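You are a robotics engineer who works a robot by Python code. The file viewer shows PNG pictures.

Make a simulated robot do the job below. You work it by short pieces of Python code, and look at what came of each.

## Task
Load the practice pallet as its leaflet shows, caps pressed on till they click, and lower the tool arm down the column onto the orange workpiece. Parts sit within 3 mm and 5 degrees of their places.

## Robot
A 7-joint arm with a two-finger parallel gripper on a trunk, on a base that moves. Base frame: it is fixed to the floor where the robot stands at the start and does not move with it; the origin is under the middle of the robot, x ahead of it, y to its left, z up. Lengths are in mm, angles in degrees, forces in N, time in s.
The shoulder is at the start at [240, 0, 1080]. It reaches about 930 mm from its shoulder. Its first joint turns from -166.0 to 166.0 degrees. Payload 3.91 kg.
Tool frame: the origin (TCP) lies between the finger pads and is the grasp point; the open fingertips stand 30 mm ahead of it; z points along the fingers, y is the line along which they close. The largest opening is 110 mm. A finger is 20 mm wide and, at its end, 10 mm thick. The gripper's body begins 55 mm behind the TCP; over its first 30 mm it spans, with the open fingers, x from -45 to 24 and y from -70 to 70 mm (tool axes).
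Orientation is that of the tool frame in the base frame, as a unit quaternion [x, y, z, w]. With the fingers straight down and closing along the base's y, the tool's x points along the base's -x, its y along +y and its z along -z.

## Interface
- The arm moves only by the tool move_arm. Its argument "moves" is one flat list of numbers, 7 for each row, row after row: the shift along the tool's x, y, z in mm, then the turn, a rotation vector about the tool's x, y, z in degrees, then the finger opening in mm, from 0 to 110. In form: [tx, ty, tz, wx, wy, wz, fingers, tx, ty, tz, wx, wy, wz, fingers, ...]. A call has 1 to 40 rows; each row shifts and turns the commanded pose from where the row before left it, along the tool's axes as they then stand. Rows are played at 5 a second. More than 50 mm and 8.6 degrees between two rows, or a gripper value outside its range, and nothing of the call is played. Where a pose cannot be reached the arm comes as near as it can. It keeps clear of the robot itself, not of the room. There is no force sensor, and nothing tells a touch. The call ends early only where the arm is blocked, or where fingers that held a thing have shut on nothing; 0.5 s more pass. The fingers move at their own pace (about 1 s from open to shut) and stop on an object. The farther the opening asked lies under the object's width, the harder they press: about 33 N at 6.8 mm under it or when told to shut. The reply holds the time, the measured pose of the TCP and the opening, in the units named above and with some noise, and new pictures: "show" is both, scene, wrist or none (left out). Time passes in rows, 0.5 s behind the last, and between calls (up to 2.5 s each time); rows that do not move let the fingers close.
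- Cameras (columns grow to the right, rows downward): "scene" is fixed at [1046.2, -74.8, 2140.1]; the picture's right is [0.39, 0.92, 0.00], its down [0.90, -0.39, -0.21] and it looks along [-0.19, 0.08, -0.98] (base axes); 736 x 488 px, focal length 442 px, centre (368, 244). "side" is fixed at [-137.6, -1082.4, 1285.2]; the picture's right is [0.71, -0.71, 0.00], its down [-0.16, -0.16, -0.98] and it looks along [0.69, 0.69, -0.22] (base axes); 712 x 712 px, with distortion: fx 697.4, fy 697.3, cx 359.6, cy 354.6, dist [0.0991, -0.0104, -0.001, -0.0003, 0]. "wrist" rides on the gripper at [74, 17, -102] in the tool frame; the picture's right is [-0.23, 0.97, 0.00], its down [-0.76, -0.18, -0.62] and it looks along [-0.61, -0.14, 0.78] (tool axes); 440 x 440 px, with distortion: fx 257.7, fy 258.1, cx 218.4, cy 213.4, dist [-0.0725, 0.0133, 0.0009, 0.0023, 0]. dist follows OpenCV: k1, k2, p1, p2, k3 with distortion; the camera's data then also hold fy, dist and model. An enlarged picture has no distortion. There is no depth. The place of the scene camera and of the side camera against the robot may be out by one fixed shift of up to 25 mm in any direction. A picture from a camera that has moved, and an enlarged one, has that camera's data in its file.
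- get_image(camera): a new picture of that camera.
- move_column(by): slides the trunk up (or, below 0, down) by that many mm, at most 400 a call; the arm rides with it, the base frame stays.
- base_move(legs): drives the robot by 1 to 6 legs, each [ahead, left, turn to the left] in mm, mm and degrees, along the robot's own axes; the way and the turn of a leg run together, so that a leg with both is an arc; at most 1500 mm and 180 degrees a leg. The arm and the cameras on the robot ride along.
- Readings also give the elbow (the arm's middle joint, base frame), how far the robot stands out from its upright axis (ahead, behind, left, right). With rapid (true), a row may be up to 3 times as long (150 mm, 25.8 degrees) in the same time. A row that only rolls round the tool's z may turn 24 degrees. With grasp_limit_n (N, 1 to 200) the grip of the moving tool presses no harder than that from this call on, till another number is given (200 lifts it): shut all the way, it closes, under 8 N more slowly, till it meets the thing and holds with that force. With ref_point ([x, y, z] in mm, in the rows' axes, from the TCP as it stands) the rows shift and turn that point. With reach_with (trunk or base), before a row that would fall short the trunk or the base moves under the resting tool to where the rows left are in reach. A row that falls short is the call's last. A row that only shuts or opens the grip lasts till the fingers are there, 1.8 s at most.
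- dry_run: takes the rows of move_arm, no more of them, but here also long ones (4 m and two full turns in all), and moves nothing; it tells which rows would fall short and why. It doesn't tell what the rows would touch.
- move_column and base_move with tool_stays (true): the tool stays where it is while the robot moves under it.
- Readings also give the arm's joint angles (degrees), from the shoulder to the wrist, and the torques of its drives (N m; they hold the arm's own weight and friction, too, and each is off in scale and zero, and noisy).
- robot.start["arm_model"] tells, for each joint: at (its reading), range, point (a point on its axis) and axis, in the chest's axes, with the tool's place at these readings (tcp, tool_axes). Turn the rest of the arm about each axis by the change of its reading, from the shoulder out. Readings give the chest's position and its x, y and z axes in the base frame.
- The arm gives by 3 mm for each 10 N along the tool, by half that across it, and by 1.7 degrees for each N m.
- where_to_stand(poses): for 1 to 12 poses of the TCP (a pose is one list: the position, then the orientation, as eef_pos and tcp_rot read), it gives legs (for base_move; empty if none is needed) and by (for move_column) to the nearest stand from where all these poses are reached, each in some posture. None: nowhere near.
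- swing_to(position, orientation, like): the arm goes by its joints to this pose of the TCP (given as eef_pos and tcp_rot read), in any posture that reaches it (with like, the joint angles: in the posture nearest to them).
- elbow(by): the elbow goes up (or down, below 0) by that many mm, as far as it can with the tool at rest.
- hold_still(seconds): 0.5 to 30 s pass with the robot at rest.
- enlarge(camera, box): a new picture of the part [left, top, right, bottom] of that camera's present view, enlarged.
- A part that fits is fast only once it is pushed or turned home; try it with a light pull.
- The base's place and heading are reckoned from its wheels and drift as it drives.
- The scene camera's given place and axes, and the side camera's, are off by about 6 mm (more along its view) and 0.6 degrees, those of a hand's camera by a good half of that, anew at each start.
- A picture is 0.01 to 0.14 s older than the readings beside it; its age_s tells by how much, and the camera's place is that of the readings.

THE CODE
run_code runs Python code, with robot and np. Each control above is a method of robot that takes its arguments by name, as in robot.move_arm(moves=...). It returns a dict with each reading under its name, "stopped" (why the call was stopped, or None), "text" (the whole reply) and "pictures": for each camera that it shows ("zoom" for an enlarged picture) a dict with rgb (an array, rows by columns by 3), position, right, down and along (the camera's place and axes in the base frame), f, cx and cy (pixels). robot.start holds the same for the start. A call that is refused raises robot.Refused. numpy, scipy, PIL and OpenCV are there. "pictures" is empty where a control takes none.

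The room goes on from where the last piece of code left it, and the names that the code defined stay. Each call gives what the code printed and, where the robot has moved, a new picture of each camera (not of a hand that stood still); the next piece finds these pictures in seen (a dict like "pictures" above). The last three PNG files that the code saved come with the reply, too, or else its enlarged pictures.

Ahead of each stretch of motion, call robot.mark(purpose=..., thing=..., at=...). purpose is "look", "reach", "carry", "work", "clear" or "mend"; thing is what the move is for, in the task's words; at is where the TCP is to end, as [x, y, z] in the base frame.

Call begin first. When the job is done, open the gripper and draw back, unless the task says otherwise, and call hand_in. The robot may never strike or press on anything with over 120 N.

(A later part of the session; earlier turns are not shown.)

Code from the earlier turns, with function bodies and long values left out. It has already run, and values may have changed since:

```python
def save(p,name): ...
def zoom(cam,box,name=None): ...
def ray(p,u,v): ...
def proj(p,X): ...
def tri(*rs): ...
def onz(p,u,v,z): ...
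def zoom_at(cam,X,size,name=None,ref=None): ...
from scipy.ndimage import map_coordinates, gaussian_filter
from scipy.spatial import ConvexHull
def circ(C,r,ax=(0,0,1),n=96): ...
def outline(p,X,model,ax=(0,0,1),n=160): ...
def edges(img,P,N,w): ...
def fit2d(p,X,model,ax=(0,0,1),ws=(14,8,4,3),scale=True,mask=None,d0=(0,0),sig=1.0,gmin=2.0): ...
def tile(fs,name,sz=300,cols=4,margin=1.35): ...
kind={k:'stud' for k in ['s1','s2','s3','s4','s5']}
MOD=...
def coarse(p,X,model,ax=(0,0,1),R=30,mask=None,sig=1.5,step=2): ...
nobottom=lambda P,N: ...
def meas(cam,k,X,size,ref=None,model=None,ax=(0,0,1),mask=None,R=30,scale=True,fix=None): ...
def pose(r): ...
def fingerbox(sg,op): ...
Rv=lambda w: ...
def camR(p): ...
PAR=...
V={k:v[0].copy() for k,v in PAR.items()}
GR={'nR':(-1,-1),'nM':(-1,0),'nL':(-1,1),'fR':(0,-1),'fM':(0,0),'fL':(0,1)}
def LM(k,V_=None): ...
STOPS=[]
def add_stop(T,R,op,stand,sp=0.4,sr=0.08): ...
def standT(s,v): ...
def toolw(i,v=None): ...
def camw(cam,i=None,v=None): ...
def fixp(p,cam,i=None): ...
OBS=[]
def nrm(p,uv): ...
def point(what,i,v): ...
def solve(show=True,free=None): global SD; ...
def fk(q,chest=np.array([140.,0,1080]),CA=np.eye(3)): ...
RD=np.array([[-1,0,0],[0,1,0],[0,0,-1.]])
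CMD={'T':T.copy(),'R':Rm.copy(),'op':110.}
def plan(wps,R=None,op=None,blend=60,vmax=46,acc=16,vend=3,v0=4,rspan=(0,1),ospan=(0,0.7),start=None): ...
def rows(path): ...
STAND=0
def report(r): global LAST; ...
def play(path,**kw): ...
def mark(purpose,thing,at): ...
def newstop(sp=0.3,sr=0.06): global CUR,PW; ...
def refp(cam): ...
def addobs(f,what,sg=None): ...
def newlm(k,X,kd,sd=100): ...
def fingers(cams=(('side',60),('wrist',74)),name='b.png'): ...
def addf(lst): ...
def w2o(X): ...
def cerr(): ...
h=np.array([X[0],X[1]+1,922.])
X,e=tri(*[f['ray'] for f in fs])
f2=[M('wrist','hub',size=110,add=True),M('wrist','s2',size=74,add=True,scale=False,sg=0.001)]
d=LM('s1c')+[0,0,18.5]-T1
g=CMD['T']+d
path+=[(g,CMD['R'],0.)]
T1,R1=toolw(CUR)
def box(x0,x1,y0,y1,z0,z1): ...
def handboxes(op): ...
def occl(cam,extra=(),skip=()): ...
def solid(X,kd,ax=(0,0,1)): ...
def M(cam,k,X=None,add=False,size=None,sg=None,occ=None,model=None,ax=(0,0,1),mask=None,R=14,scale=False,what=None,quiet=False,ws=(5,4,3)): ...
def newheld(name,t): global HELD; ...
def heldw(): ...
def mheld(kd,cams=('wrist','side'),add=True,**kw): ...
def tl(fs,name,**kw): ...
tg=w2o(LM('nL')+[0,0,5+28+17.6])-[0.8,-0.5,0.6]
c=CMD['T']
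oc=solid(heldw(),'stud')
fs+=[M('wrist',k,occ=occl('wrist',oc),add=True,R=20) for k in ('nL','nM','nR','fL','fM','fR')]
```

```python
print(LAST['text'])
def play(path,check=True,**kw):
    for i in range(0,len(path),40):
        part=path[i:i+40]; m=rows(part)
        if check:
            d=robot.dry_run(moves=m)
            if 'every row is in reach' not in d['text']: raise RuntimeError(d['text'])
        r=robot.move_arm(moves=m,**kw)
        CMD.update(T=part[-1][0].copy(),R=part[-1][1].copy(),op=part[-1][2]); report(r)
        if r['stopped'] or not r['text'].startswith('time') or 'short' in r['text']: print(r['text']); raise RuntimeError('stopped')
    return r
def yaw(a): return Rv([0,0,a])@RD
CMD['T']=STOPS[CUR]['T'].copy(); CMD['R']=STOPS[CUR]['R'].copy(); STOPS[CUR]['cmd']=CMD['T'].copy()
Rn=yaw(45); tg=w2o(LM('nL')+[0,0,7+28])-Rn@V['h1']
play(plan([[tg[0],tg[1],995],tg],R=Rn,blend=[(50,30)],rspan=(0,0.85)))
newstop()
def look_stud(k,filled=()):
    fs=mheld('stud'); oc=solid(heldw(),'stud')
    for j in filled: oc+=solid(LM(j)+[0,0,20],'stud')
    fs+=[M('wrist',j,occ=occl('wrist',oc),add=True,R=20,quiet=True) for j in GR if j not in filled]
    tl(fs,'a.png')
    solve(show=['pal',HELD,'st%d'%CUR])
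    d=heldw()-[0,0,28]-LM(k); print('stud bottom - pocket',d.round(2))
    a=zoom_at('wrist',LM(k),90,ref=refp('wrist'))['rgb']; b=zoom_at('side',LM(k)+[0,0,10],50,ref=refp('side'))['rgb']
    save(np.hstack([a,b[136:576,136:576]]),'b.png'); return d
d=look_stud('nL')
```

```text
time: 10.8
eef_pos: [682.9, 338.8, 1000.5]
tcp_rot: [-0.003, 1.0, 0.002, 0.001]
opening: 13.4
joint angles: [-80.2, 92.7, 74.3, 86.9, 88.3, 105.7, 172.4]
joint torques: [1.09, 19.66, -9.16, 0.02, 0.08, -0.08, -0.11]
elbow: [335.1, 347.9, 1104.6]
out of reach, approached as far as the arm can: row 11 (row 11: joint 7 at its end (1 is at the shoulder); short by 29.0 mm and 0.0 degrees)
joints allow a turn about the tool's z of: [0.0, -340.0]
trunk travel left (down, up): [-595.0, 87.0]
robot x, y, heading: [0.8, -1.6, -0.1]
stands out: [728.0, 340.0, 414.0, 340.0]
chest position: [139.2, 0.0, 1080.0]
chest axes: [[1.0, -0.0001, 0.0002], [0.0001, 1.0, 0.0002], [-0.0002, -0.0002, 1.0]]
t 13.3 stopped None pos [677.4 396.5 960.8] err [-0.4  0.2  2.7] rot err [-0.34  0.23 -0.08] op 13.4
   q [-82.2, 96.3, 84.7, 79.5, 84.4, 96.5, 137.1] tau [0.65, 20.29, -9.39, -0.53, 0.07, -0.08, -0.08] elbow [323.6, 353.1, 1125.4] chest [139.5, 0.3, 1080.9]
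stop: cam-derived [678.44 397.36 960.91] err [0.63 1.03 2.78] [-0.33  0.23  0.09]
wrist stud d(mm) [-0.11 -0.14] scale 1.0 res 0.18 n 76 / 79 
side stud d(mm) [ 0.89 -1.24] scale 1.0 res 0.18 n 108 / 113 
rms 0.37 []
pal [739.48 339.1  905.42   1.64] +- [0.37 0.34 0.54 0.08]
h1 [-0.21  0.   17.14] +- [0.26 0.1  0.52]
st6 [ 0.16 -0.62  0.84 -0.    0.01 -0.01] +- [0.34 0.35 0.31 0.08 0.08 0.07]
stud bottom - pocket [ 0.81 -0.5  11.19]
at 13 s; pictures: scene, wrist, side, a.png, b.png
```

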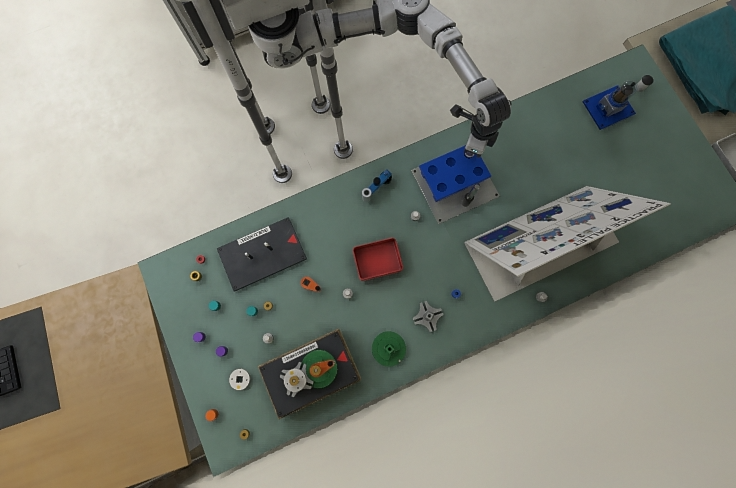

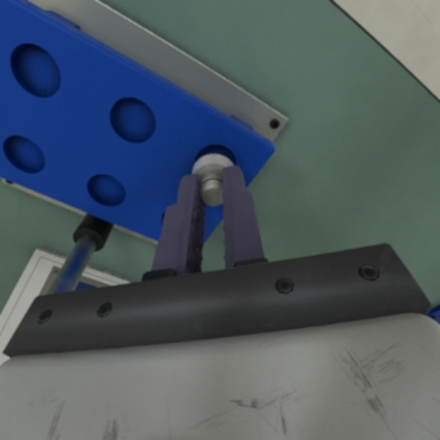

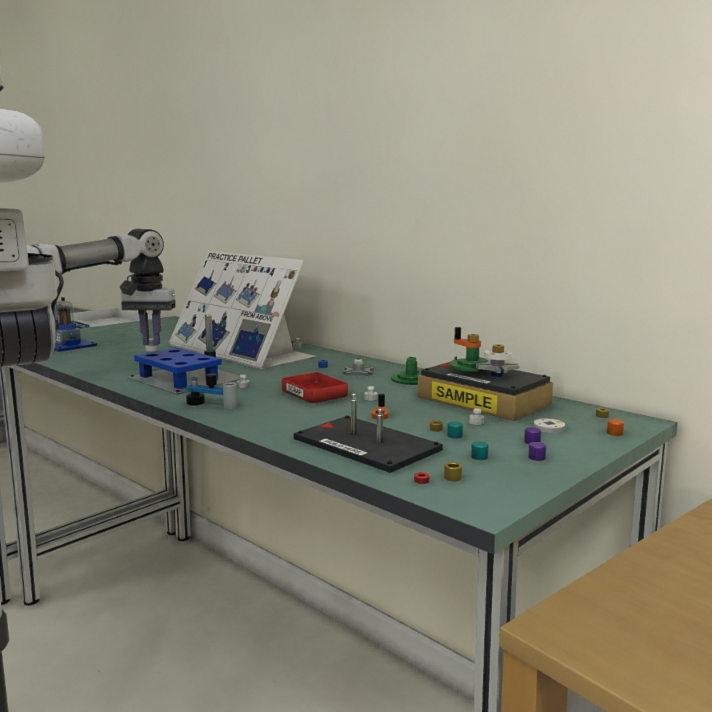

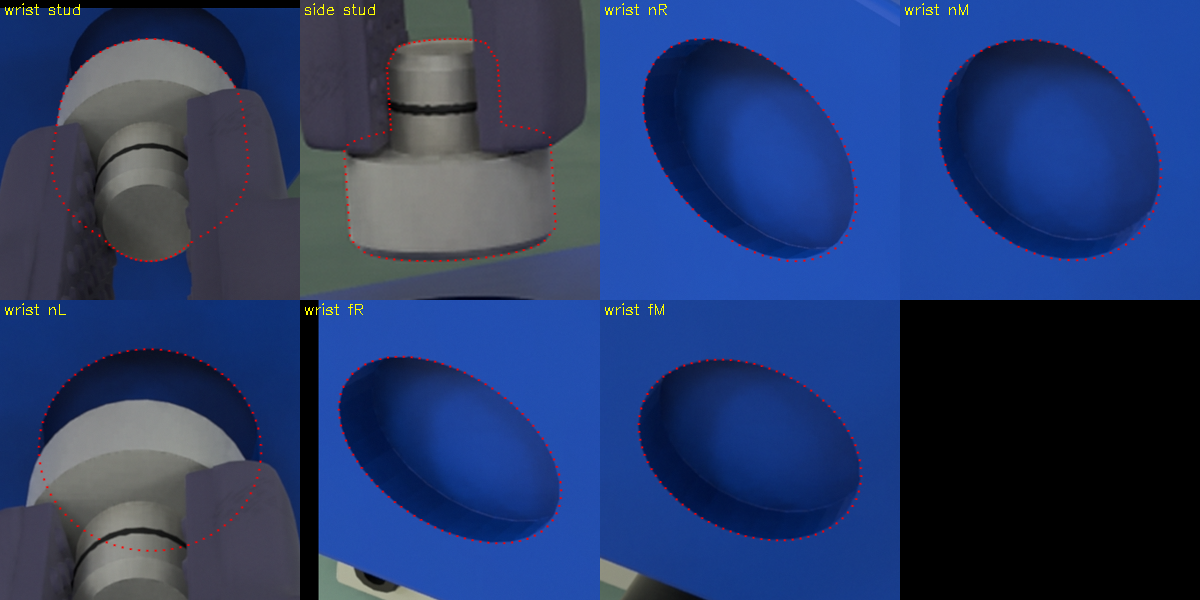

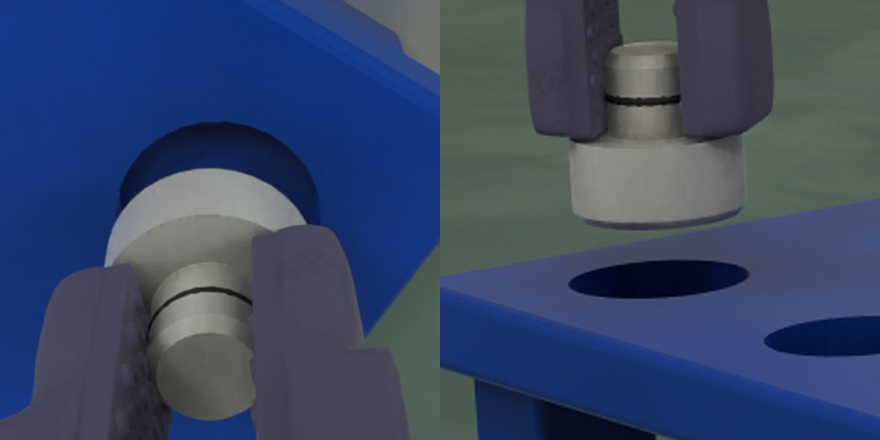

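```python
for k in ('nM','nR','fM'):
    p=fixp(zoom_at('wrist',LM(k),80,ref=refp('wrist')),'wrist',CUR); img=gaussian_filter(p['rgb'].astype(float),(1,1,0)); best=[]
    eq=ConvexHull(proj(p,circ(LM(k),14.45))).equations
    for h in np.arange(4,12,0.1):
        P,N=outline(p,LM(k)-[0,0,h],MOD['pocket']); m=(P@eq[:,:2].T+eq[:,2]).max(1)<-6
        a=[map_coordinates(img[...,2],[(P+s*N)[m,1]-.5,(P+s*N)[m,0]-.5],order=1) for s in(-1.5,1.5)]; best.append((np.mean(a[0]-a[1]),h))
    print(k,max(best))
DEPTH=round(max(best)[1]); assert 6<=DEPTH<=9
CMD['R']=Rv([-0.25,0.22,-0.1])@CMD['R']
def target(Xw,tpt,Rn=None):
    """commanded position that brings tool point tpt to world point Xw, from the present stop's estimate"""
    T1,R1=toolw(CUR); Rn=CMD['R'] if Rn is None else Rn; Rs,_=standT(STAND,V)
    return CMD['T']+Rs.T@(np.array(Xw)-(T1+R1@tpt))-(Rn-CMD['R'])@tpt
bot=V['h1']+[0,0,28]
g=target(LM('nL')-[0,0,DEPTH+0.3],bot,yaw(45)); 
mark('carry','workpiece stud',g)
play(plan([g+[0,0,DEPTH+4],g],R=yaw(45),blend=[(3,2)],vmax=5,rspan=(0,0.4)))
newstop(); d=look_stud('nL',filled=('nL',))
```

```text
nM (np.float64(3.225566472442638), np.float64(6.79999999999999))
nR (np.float64(4.856768103108771), np.float64(6.599999999999991))
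fM (np.float64(7.745809877203843), np.float64(6.79999999999999))
t 14.4 stopped None pos [677.1 398.2 942.8] err [0.2 1.4 3.2] rot err [ 0.19 -0.17  0.03] op 13.4
   q [-82.8, 95.1, 85.9, 80.7, 85.8, 94.8, 136.7] tau [0.67, 17.43, -7.39, -0.24, 0.16, -0.06, -0.09] elbow [318.9, 350.6, 1118.2] chest [140.0, -0.4, 1080.5]
stop: cam-derived [677.72 398.6  943.36] err [0.79 1.8  3.72] [ 0.26 -0.16  0.09]
wrist stud d(mm) [0.04 0.04] scale 1.0 res 0.21 n 30 / 80 BAD
side stud d(mm) [-0.01 -0.1 ] scale 1.0 res 0.23 n 46 / 111 BAD
rms 0.36 []
pal [739.65 339.43 905.41   1.62] +- [0.34 0.29 0.53 0.07]
h1 [-0.22  0.01 17.16] +- [0.25 0.1  0.52]
st7 [-0.28 -0.78 -0.21 -0.03 -0.02  0.01] +- [0.29 0.3  0.31 0.08 0.08 0.06]
stud bottom - pocket [-0.34  0.36 -7.41]
at 14 s; pictures: scene, wrist, side, a.png, b.png
```

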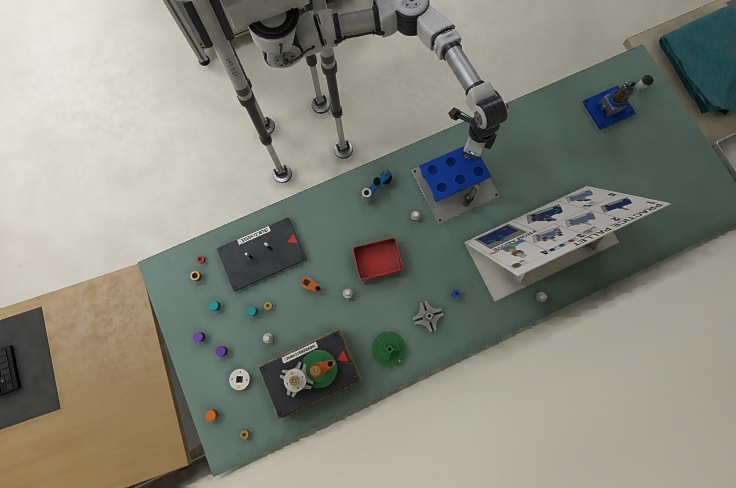

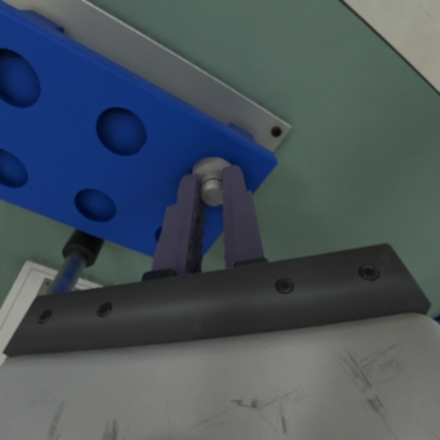

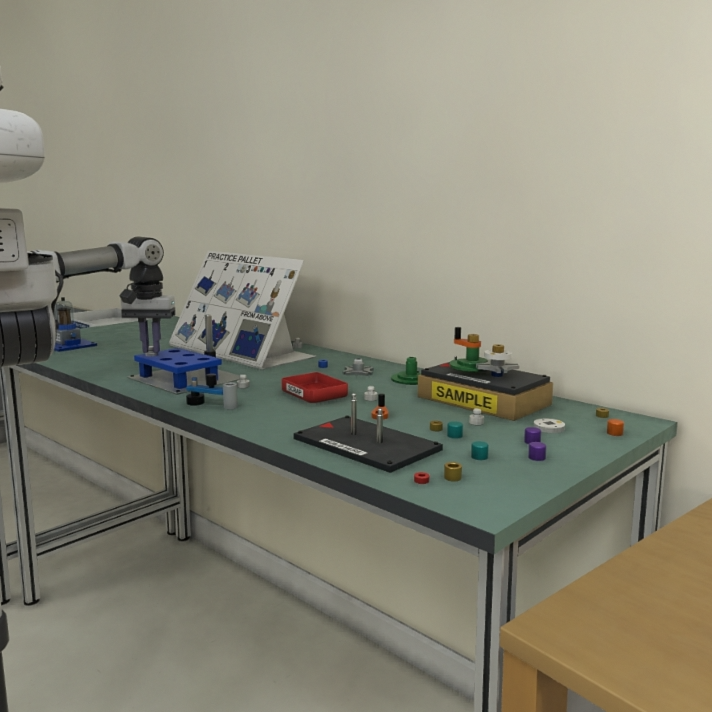

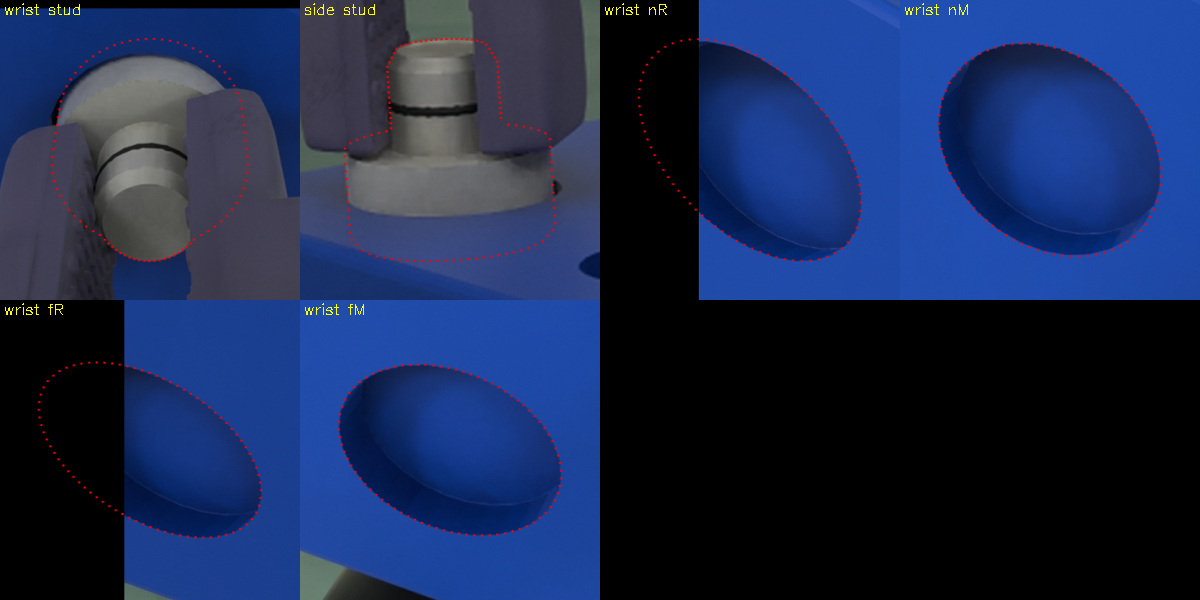

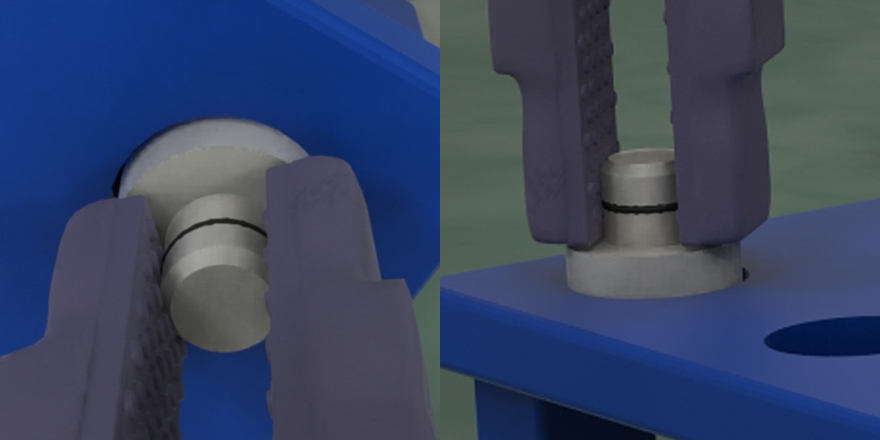

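```python
FILLED=['nL']; ERR=np.array([0.6,0.3,3.0])
def travel(tg,zs,R=None,op=None,b0=(45,70),b1=(90,45),via=(),**kw):
    c=CMD['T']; z0,z1=(zs,zs) if np.isscalar(zs) else zs
    return plan([[c[0],c[1],z0]]+list(via)+[[tg[0],tg[1],z1],tg],R=R,op=op,blend=[b0]+[100]*len(via)+[b1],**kw)
def release(op,thing):
    mark('clear',thing,CMD['T']); play([(CMD['T'],CMD['R'],float(op))])
release(36,'workpiece stud')
tg=w2o(LM('s2')+[0,0,45])-ERR
mark('reach','workpiece stud',tg-[0,0,27])
play(travel(tg,(995,985),b0=(35,60)))
def look_pick(k,extra=()):
    newstop(); fs=[M('wrist',k,R=30,scale=True),M('side',k,R=20)]
    good=all(f is None or (f['ok'] or f['cam']=='side') for f in fs) and np.linalg.norm(onz(fs[0]['p'],*fs[0]['uv'],LM(k)[2])-LM(k))<4
    if good:
        for f in fs:
            if f and f['ok']: addobs(f,k)
        fs+=[M('wrist',j,add=True) for j in extra]
        solve(show=[k,'zt','st%d'%CUR])
    tl(fs,'a.png'); T1,R1=toolw(CUR); print('good',good,'top in tool',(R1.T@(LM(k)-T1)).round(2),'ERR',(w2o(T1)-CMD['T']).round(2)); return good
look_pick('s2')
```

```text
t 15.2 stopped None pos [676.9 396.  941.6] err [-0.  -0.8  2. ] rot err [ 0.15 -0.06  0.03] op 35.3
   q [-82.9, 94.9, 86.0, 80.9, 85.9, 94.7, 136.7] tau [0.7, 19.98, -9.47, -0.34, 0.06, -0.06, -0.09] elbow [318.4, 349.9, 1114.1] chest [140.3, -0.2, 1080.2]
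t 17.7 stopped None pos [780.4 181.5 920.2] err [ 0.6 -0.3  0.7] rot err [ 0.19 -0.17  0.03] op 35.3
   q [-62.1, 95.1, 88.9, 86.8, 85.2, 91.5, 110.2] tau [1.21, 18.98, -9.62, -1.04, 0.04, -0.09, -0.02] elbow [441.0, 298.7, 1109.7] chest [140.2, -0.2, 1080.3]
stop: cam-derived [780.53 183.76 919.21] err [ 0.72  1.99 -0.27] [ 0.29 -0.09 -0.08]
wrist s2 d(mm) [ 1.17 -0.46] scale 0.9952 res 0.23 n 165 / 165 
side s2 d(mm) [0.01 0.1 ] scale 1.0 res 0.3 n 199 / 228 
rms 0.36 []
s2 [780.18 182.23] +- [0.31 0.29]
zt [849.46] +- [0.54]
st8 [ 0.68 -0.56  0.18 -0.02 -0.02  0.  ] +- [0.31 0.29 0.45 0.1  0.1  0.1 ]
good True top in tool [ 1.62 -0.04 41.92] ERR [ 1.4   1.43 -0.09]
at 18 s; pictures: scene, wrist, side, a.png
```

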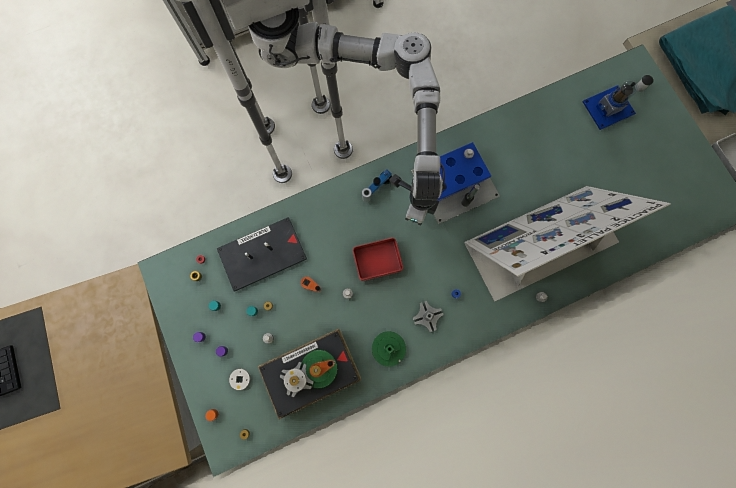

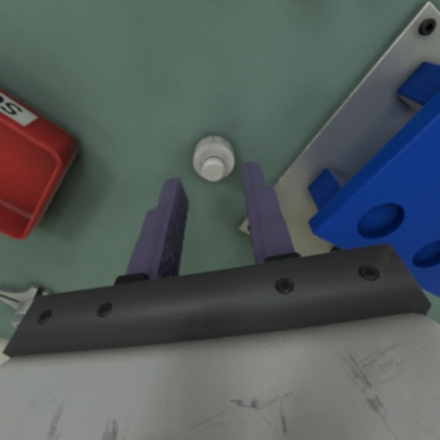

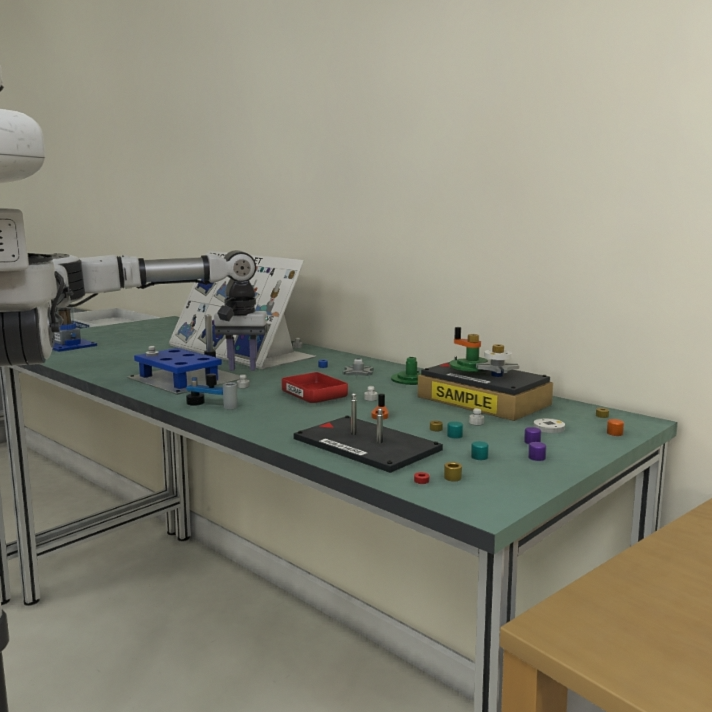

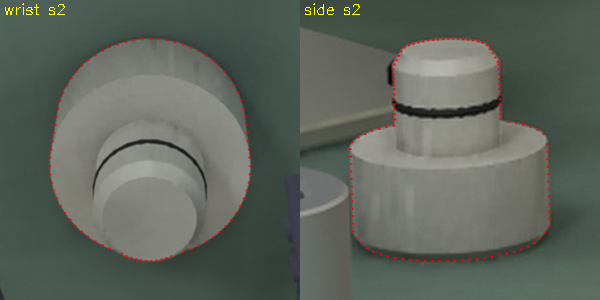

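```python
def grasp(k,zt,thing,name):
    tp=np.array([0,0,zt]); g=target(LM(k),tp); mark('reach',thing,g)
    play(plan([g],acc=10)+[(g,CMD['R'],0.)]); newstop(); T1,R1=toolw(CUR); t=R1.T@(LM(k)-T1); print('top in tool',t.round(2)); newheld(name,t)
    return mheld(kind[k],cams=('wrist',),R=25)
grasp('s2',18.8,'workpiece stud','h2'); assert 11<LAST['opening']<16
ERR=np.array([0.6,0.5,2.5])
tg=w2o(LM('fL')+[0,0,7+28])-CMD['R']@V[HELD]-ERR
mark('carry','workpiece stud',tg-[0,0,14])
play(plan([[CMD['T'][0],CMD['T'][1],990],[738,300,992],[tg[0],tg[1],990],tg],blend=[(40,35),50,(45,25)]))
newstop()
def look_stud(k,filled=None,inside=False):
    filled=list(FILLED)+([k] if inside else [])
    fs=[] if inside else mheld('stud'); oc=solid(heldw(),'stud')
    for j in filled: oc+=solid(LM(j)+[0,0,21],'stud')
    fs+=[M('wrist',j,occ=occl('wrist',oc),add=True,R=20,quiet=True) for j in GR if j not in filled]
    if not inside: tl(fs,'a.png',sz=220,cols=6)
    solve(show=['pal',HELD,'st%d'%CUR])
    d=heldw()-[0,0,28]-LM(k); print('stud bottom - pocket',d.round(2),'ERR',(w2o(toolw(CUR)[0])-CMD['T']).round(2))
    a=zoom_at('wrist',LM(k),90,ref=refp('wrist'))['rgb']; b=zoom_at('side',LM(k)+[0,0,10],50,ref=refp('side'))['rgb']
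    save(np.hstack([a,b[136:576,136:576]]),'b.png'); return d
d=look_stud('fL')
```

```text
t 19.3 stopped None pos [780.4 181.8 898.1] err [1.7 1.1 1.7] rot err [ 0.19 -0.17  0.03] op 13.5
   q [-62.1, 93.5, 90.4, 87.1, 86.7, 89.8, 110.1] tau [0.83, 19.29, -9.74, -0.56, 0.01, -0.03, -0.05] elbow [438.0, 298.4, 1104.0] chest [140.2, -0.2, 1080.3]
stop: cam-derived [781.21 182.49 897.67] err [2.46 1.78 1.31] [ 0.21 -0.01 -0.1 ]
top in tool [ 0.97  0.49 20.2 ]
wrist stud d(mm) [ 0.   -0.31] scale 1.0 res 0.23 n 90 / 89 
t 21.9 stopped None pos [737.6 401.2 960.5] err [-0.2  1.6  2.4] rot err [ 0.19 -0.17  0.03] op 13.5
   q [-71.9, 97.1, 87.0, 65.5, 85.0, 95.6, 141.0] tau [0.38, 22.03, -8.57, -0.54, 0.07, -0.06, -0.08] elbow [386.6, 330.0, 1127.1] chest [140.3, -0.2, 1080.3]
stop: cam-derived [736.88 401.38 961.18] err [-0.92  1.76  3.04] [ 0.2  -0.03 -0.02]
wrist stud d(mm) [ 0.   -0.34] scale 1.0 res 0.19 n 90 / 89 
side stud d(mm) [0.08 0.52] scale 1.0 res 0.24 n 136 / 129 
rms 0.41 []
pal [739.32 339.3  905.6    1.6 ] +- [0.28 0.25 0.48 0.07]
h2 [ 0.97 -0.02 20.7 ] +- [0.28 0.09 0.51]
st10 [ 0.27  0.57 -0.03  0.08 -0.    0.17] +- [0.26 0.26 0.28 0.08 0.1  0.06]
stud bottom - pocket [-1.16  2.14  6.84] ERR [-0.65  2.33  3.  ]
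at 22 s; pictures: scene, wrist, side, a.png, b.png
```

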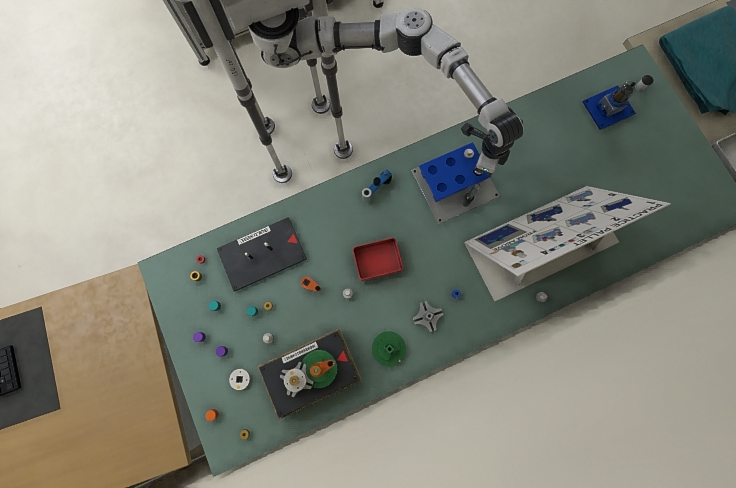

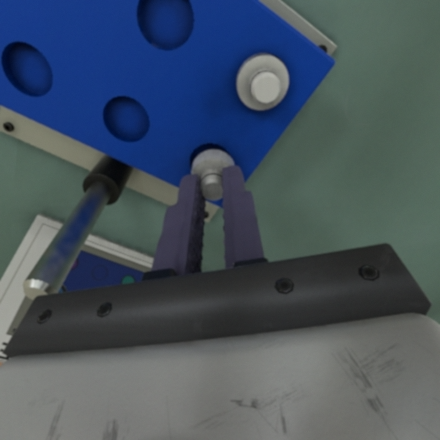

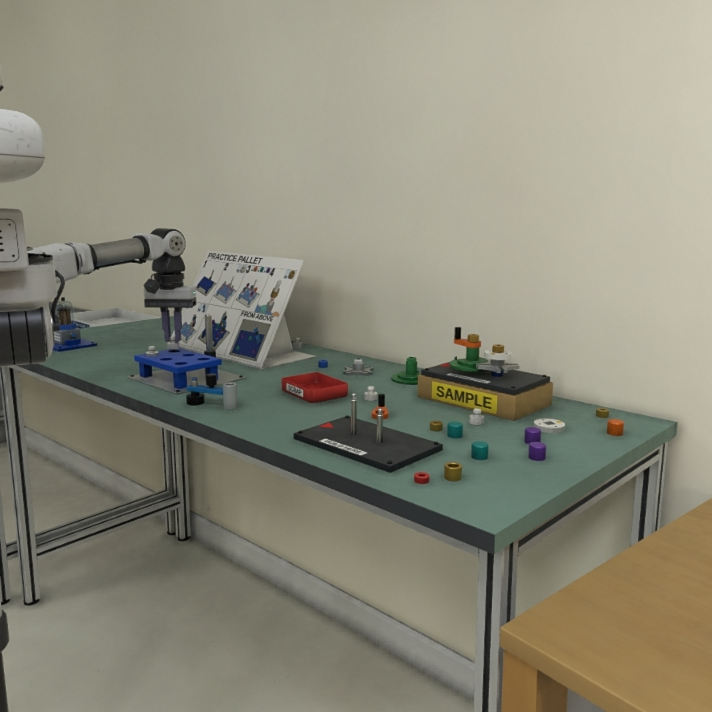

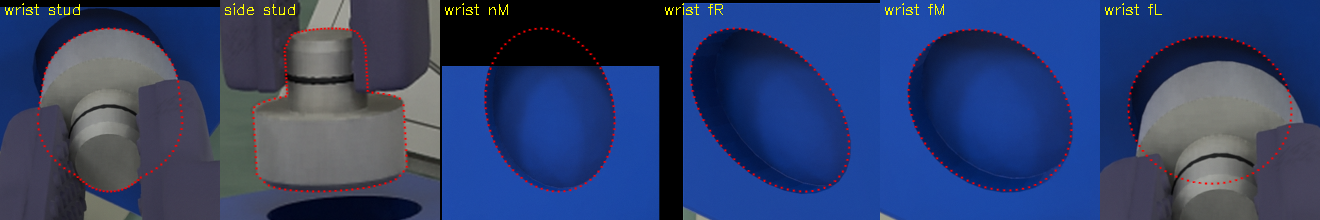

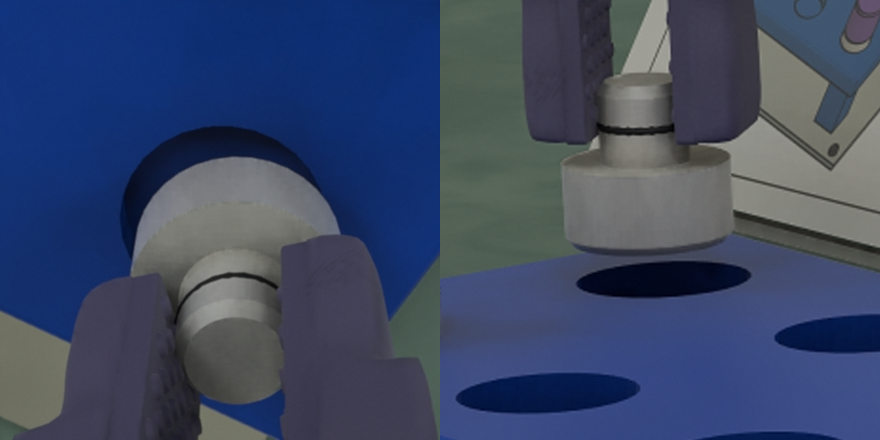

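```python
def seat_stud(k,d):
    bot=lambda: V[HELD]+toolw(CUR)[1].T@np.array([0,0,-28.])
    g=target(LM(k)-[0,0,DEPTH+0.2],bot()); mark('carry','workpiece stud',g)
    if np.linalg.norm(d[:2])>1.5:
        play(plan([g+[0,0,DEPTH+2.5]],vmax=5)); newstop(); d=look_stud(k)
        assert np.linalg.norm(d[:2])<1.5
        g=target(LM(k)-[0,0,DEPTH+0.2],bot())
    play(plan([g+[0,0,DEPTH+min(3,d[2]*0.4)],g],blend=[(2,2)],vmax=5)); newstop()
    return look_stud(k,inside=True)
d=seat_stud('fL',d)
```

```text
t 22.7 stopped None pos [740.2 399.5 956.3] err [1.2 2.  2.7] rot err [ 0.19 -0.17  0.03] op 13.5
   q [-71.6, 96.8, 87.2, 65.3, 85.2, 95.3, 140.8] tau [1.03, 21.66, -8.61, -0.9, 0.02, -0.04, -0.02] elbow [386.2, 327.9, 1123.3] chest [140.2, -0.2, 1080.3]
stop: cam-derived [740.84 401.29 956.24] err [1.89 3.82 2.64] [ 0.32 -0.01 -0.02]
wrist stud d(mm) [ 0.05 -0.07] scale 1.0 res 0.21 n 89 / 91 
side stud d(mm) [-0.95 -0.07] scale 1.0 res 0.25 n 128 / 136 
rms 0.5 [(('wrist', 11, 'fL'), [-0.1, -3.7])]
pal [739.62 339.5  905.5    1.58] +- [0.26 0.23 0.48 0.06]
h2 [ 1.15  0.05 20.46] +- [0.24 0.09 0.48]
st11 [-1.09 -0.94 -0.01 -0.18  0.01 -0.  ] +- [0.24 0.23 0.24 0.07 0.1  0.05]
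stud bottom - pocket [0.95 0.16 2.28] ERR [0.8  2.87 2.63]
t 23.5 stopped None pos [738.2 398.5 947.1] err [0.2 1.2 3. ] rot err [ 0.19 -0.17  0.03] op 13.5
   q [-72.0, 96.1, 87.6, 66.2, 85.6, 94.6, 140.5] tau [0.8, 21.19, -8.45, -0.58, 0.1, -0.05, -0.05] elbow [383.2, 328.7, 1118.6] chest [140.2, -0.3, 1080.3]
stop: cam-derived [738.14 400.32 946.8 ] err [0.13 3.   2.68] [ 0.28 -0.09 -0.1 ]
rms 0.5 [(('wrist', 11, 'fL'), [-0.2, -3.8])]
pal [739.53 339.61 905.45   1.59] +- [0.25 0.22 0.48 0.06]
h2 [ 1.17  0.05 20.44] +- [0.24 0.09 0.48]
st12 [ 0.44 -0.66  0.35 -0.05 -0.01  0.08] +- [0.22 0.21 0.27 0.08 0.1  0.05]
stud bottom - pocket [-0.11 -0.64 -6.75] ERR [0.57 2.34 3.02]
at 24 s; pictures: scene, wrist, side, a.png, b.png
```

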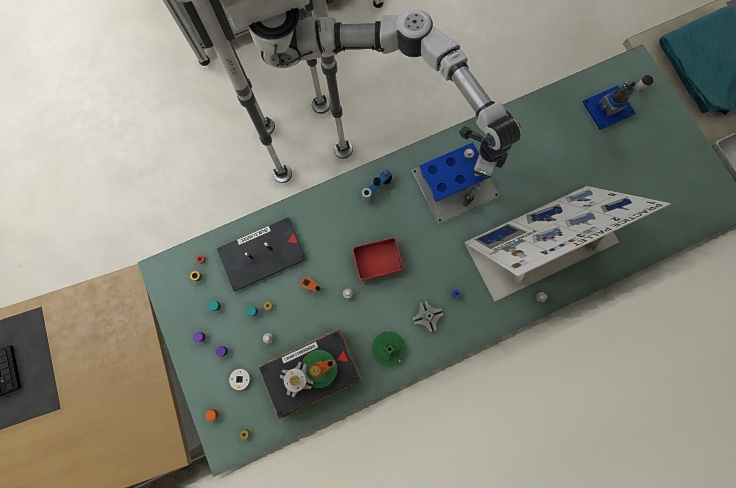

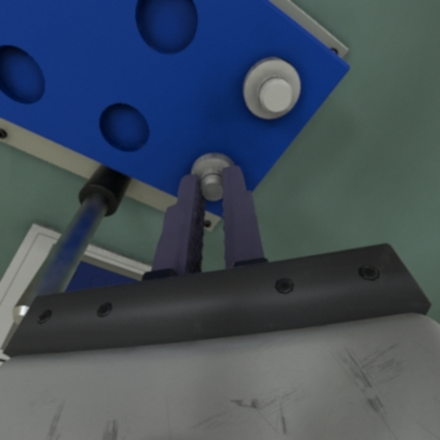

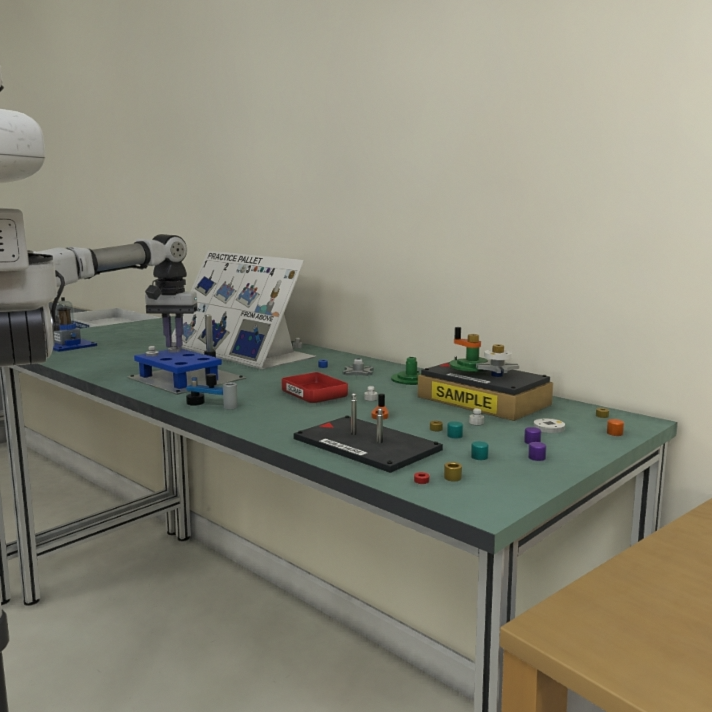

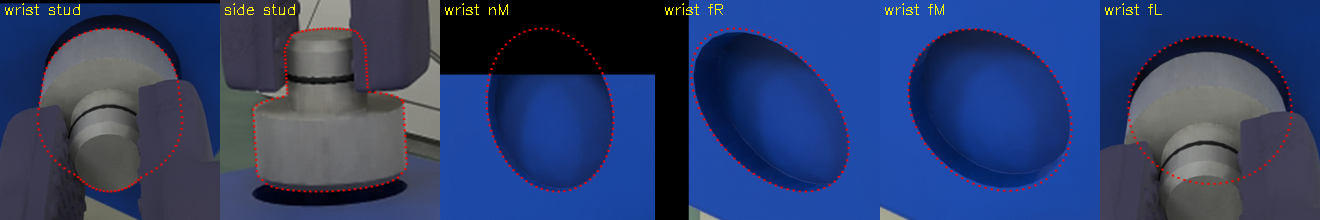

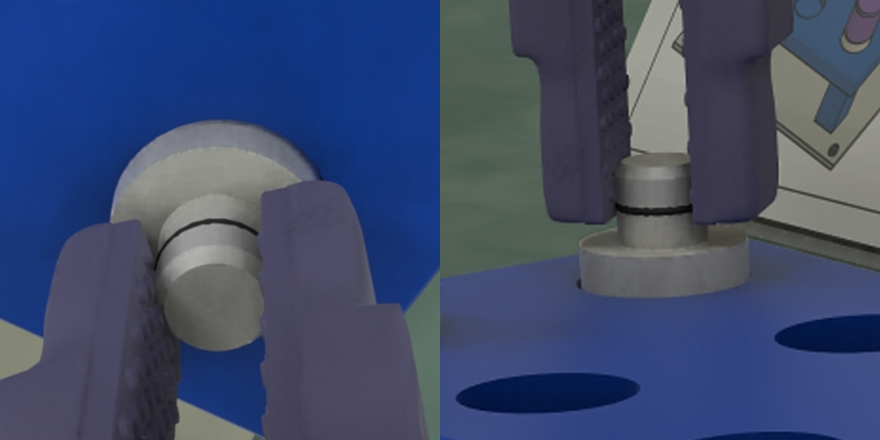

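```python
FILLED.append('fL'); OBS[:]=[o for o in OBS if o[:3]!=('wrist',11,'fL')]
release(36,'workpiece stud')
ERR=np.array([1.2,0.5,0.5]); tg=w2o(LM('s3')+[0,0,45])-ERR
mark('reach','workpiece stud',tg-[0,0,27])
play(travel(tg,(995,985),b0=(35,50),via=[[738,250,997]]))
look_pick('s3')
```

```text
t 24.3 stopped None pos [738.1 398.6 947.1] err [0.1 1.3 3. ] rot err [ 0.19 -0.17  0.03] op 35.5
   q [-72.0, 96.1, 87.6, 66.2, 85.6, 94.5, 140.5] tau [1.02, 21.92, -8.76, -0.67, 0.0, -0.03, -0.06] elbow [383.2, 328.7, 1118.6] chest [140.2, -0.2, 1080.3]
t 28.2 stopped None pos [914.9 -94.5 924.2] err [ 0.7 -0.5  2.2] rot err [ 0.19 -0.17  0.03] op 35.5
   q [-16.9, 95.2, 91.8, 49.6, 85.0, 92.0, 102.2] tau [1.44, 23.45, -7.1, -0.82, 0.02, -0.09, -0.03] elbow [591.8, 71.0, 1113.4] chest [140.2, -0.2, 1080.9]
stop: cam-derived [916.22 -92.69 922.83] err [2.07 1.34 0.88] [ 0.27 -0.12 -0.01]
wrist s3 d(mm) [0.63 0.62] scale 0.9928 res 0.21 n 162 / 162 
side s3 d(mm) [0.06 0.17] scale 1.0 res 0.24 n 189 / 227 
rms 0.41 []
s3 [915.38 -93.19] +- [0.35 0.32]
zt [849.54] +- [0.48]
st13 [-0.09 -0.45 -0.17 -0.01  0.    0.  ] +- [0.34 0.34 0.46 0.1  0.1  0.1 ]
good True top in tool [ 0.77  0.41 45.12] ERR [1.98 0.89 0.71]
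at 28 s; pictures: scene, wrist, side, a.png
```

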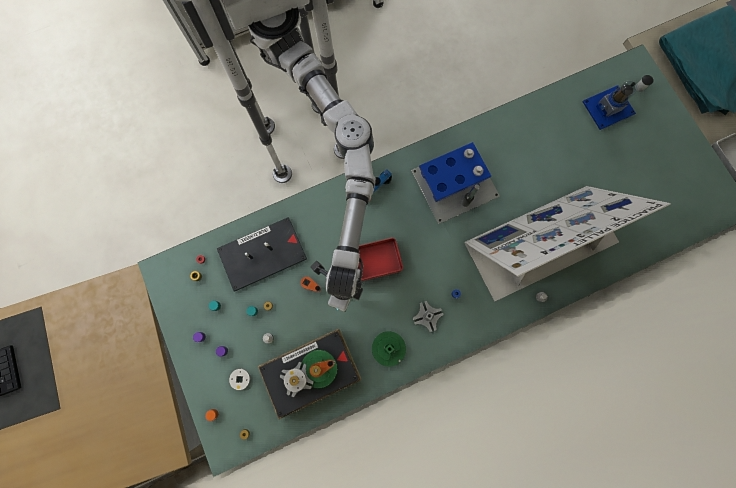

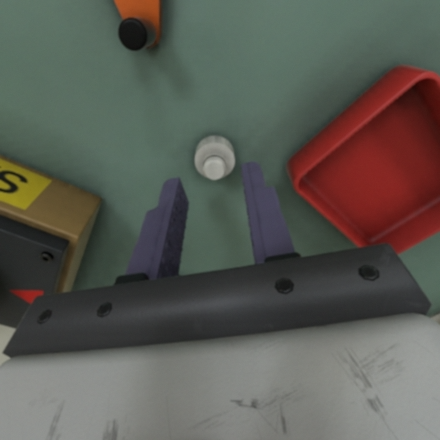

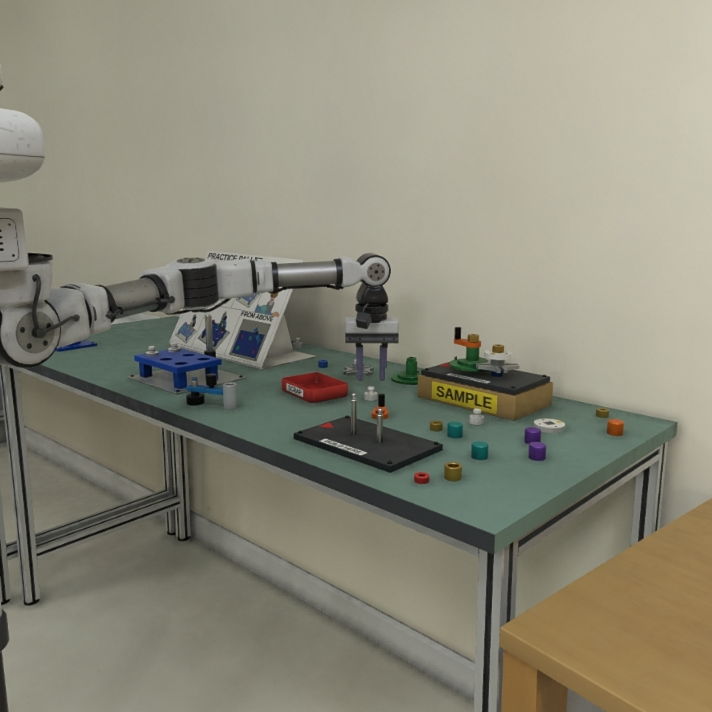

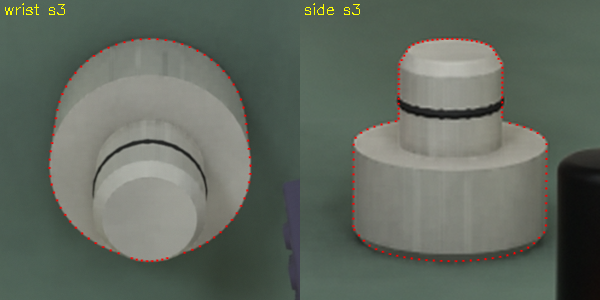

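```python
grasp('s3',19.2,'workpiece stud','h3'); assert 11<LAST['opening']<16
ERR=np.array([0.,2.1,2.6])
tg=w2o(LM('fM')+[0,0,7+28])-CMD['R']@V[HELD]-ERR
mark('carry','workpiece stud',tg-[0,0,14])
play(travel(tg,(985,992),b0=(50,70),b1=(45,25),via=[[740,230,998]]))
newstop(); d=look_stud('fM')
zoom_at('side',LM('col'),120,'c.png',ref=refp('side'))
```

```text
t 29.7 stopped None pos [914.3 -92.8 897.9] err [0.9 1.4 1.9] rot err [ 0.19 -0.17  0.03] op 13.5
   q [-17.5, 93.3, 92.8, 50.9, 85.9, 90.0, 101.6] tau [0.78, 23.67, -7.38, -0.67, 0.01, -0.03, -0.06] elbow [594.0, 71.4, 1098.7] chest [140.2, -0.2, 1080.8]
stop: cam-derived [915.02 -92.49 898.42] err [1.66 1.67 2.39] [ 0.19 -0.07  0.02]
top in tool [ 0.3  -0.78 20.87]
wrist stud d(mm) [0.06 0.36] scale 1.0 res 0.27 n 65 / 88 
t 33.2 stopped None pos [740.6 339.2 960.2] err [1.  1.4 1.4] rot err [ 0.19 -0.17  0.03] op 13.5
   q [-72.6, 97.2, 86.2, 76.3, 84.1, 95.3, 130.8] tau [0.56, 20.72, -9.48, -0.57, 0.07, -0.09, -0.1] elbow [377.3, 330.0, 1128.3] chest [140.2, -0.2, 1080.8]
stop: cam-derived [740.73 340.8  959.02] err [1.1  3.04 0.24] [ 0.27 -0.03 -0.1 ]
wrist stud d(mm) [0.07 0.35] scale 1.0 res 0.27 n 66 / 88 
side stud d(mm) [ 0.31 -1.12] scale 1.0 res 0.26 n 63 / 137 BAD
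rms 0.42 []
pal [739.21 339.64 905.44   1.63] +- [0.23 0.21 0.46 0.06]
h3 [ 0.01 -0.01 20.72] +- [0.48 0.12 0.72]
st15 [ 1.28 -0.05  0.55 -0.   -0.05  0.  ] +- [0.27 0.23 0.45 0.1  0.1  0.1 ]
stud bottom - pocket [2.82 1.19 5.42] ERR [2.38 2.99 0.79]
at 33 s; pictures: scene, wrist, side, a.png, b.png, c.png
```

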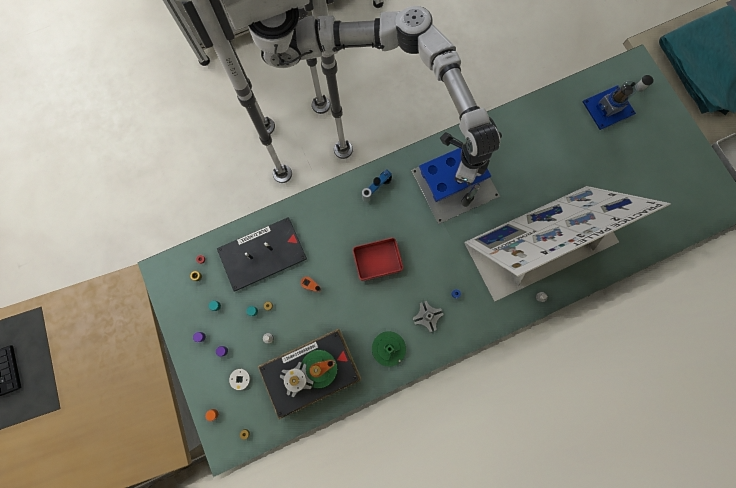

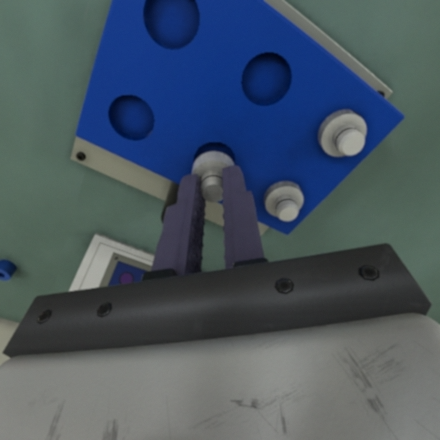

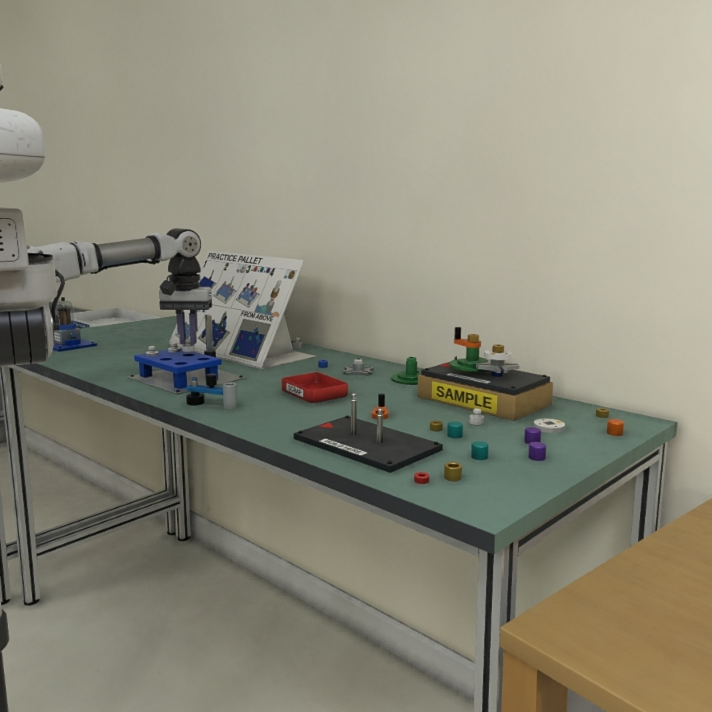

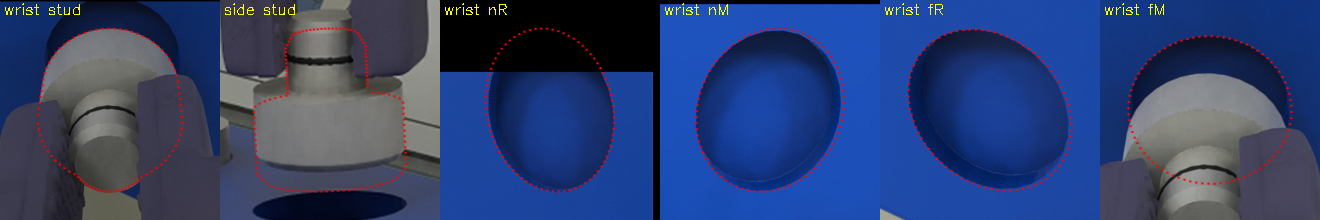

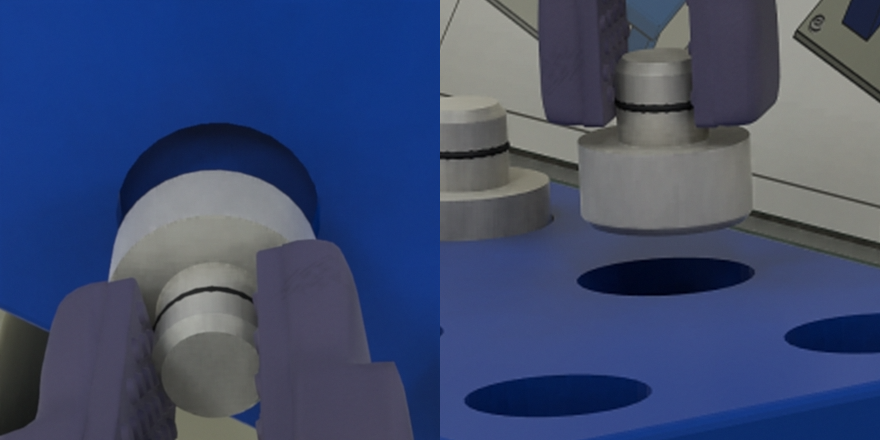

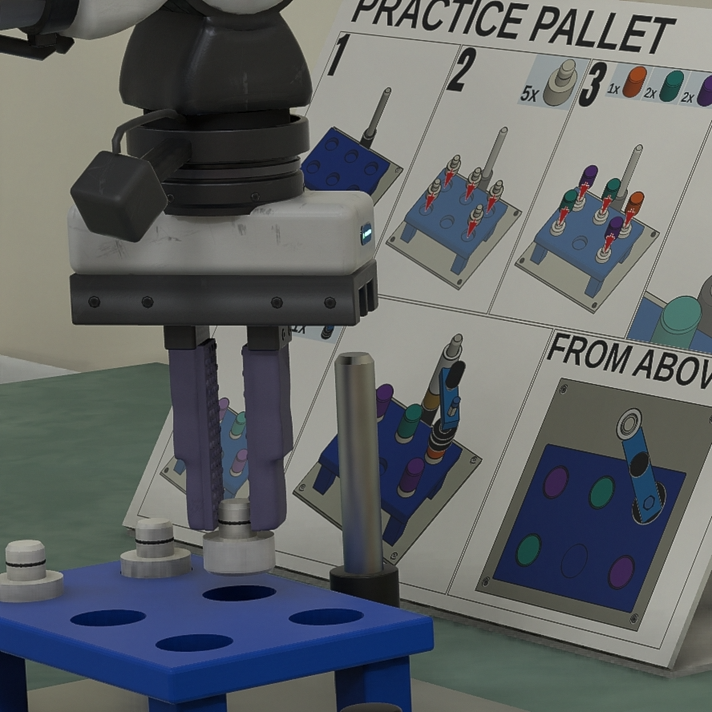

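```python
def addobs(f,what,sg=None):
    OBS[:]=[o for o in OBS if o[:3]!=(f['cam'],CUR,what) and not (f['cam']=='wrist' and o[0]=='wrist' and o[2]==what and what[0]=='h' and not isinstance(what,str))]
    OBS.append((f['cam'],CUR,what,nrm(f['p'],f['uv']),sg or (0.6/1200 if f['cam']=='wrist' else 0.2/1400)))
def mheld(kd,cams=('wrist','side'),add=True,R=36,**kw):
    return [M(c,kd,X=heldw(),model=MOD[kd],add=add,what=('h',HELD),R=R,scale=(c=='wrist'),**kw) for c in cams]
for k in PAR:
    if k[:2]=='st' and k[2:].isdigit(): PAR[k]=(np.zeros(6),np.array([.75]*3+[.1]*3))
newstop.__defaults__=(0.75,0.1)
d=look_stud('fM'); d=look_stud('fM')
```

```text
wrist stud d(mm) [0.01 0.22] scale 1.0073 res 0.2 n 86 / 88 
side stud d(mm) [-1.19 -3.8 ] scale 1.0 res 0.22 n 105 / 134 
rms 0.4 []
pal [739.55 339.76 904.87   1.62] +- [0.3  0.28 0.48 0.07]
h3 [ 0.88  0.18 19.04] +- [0.38 0.1  0.59]
st15 [ 0.59 -0.44  2.16 -0.01 -0.    0.  ] +- [0.34 0.3  0.52 0.1  0.1  0.1 ]
stud bottom - pocket [1.02 0.19 9.27] ERR [1.69 2.61 2.4 ]
wrist stud d(mm) [ 0.05 -0.02] scale 0.9933 res 0.21 n 87 / 87 
side stud d(mm) [ 0.07 -0.29] scale 1.0 res 0.23 n 113 / 123 
rms 0.4 []
pal [739.52 339.78 904.91   1.61] +- [0.3  0.28 0.48 0.07]
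h3 [ 0.46  0.11 19.64] +- [0.29 0.09 0.48]
st15 [ 0.38 -0.55  2.91 -0.02  0.01  0.07] +- [0.27 0.28 0.31 0.1  0.1  0.06]
stud bottom - pocket [1.2  0.31 9.38] ERR [1.48 2.49 3.15]
at 33 s; pictures: a.png, b.png
```

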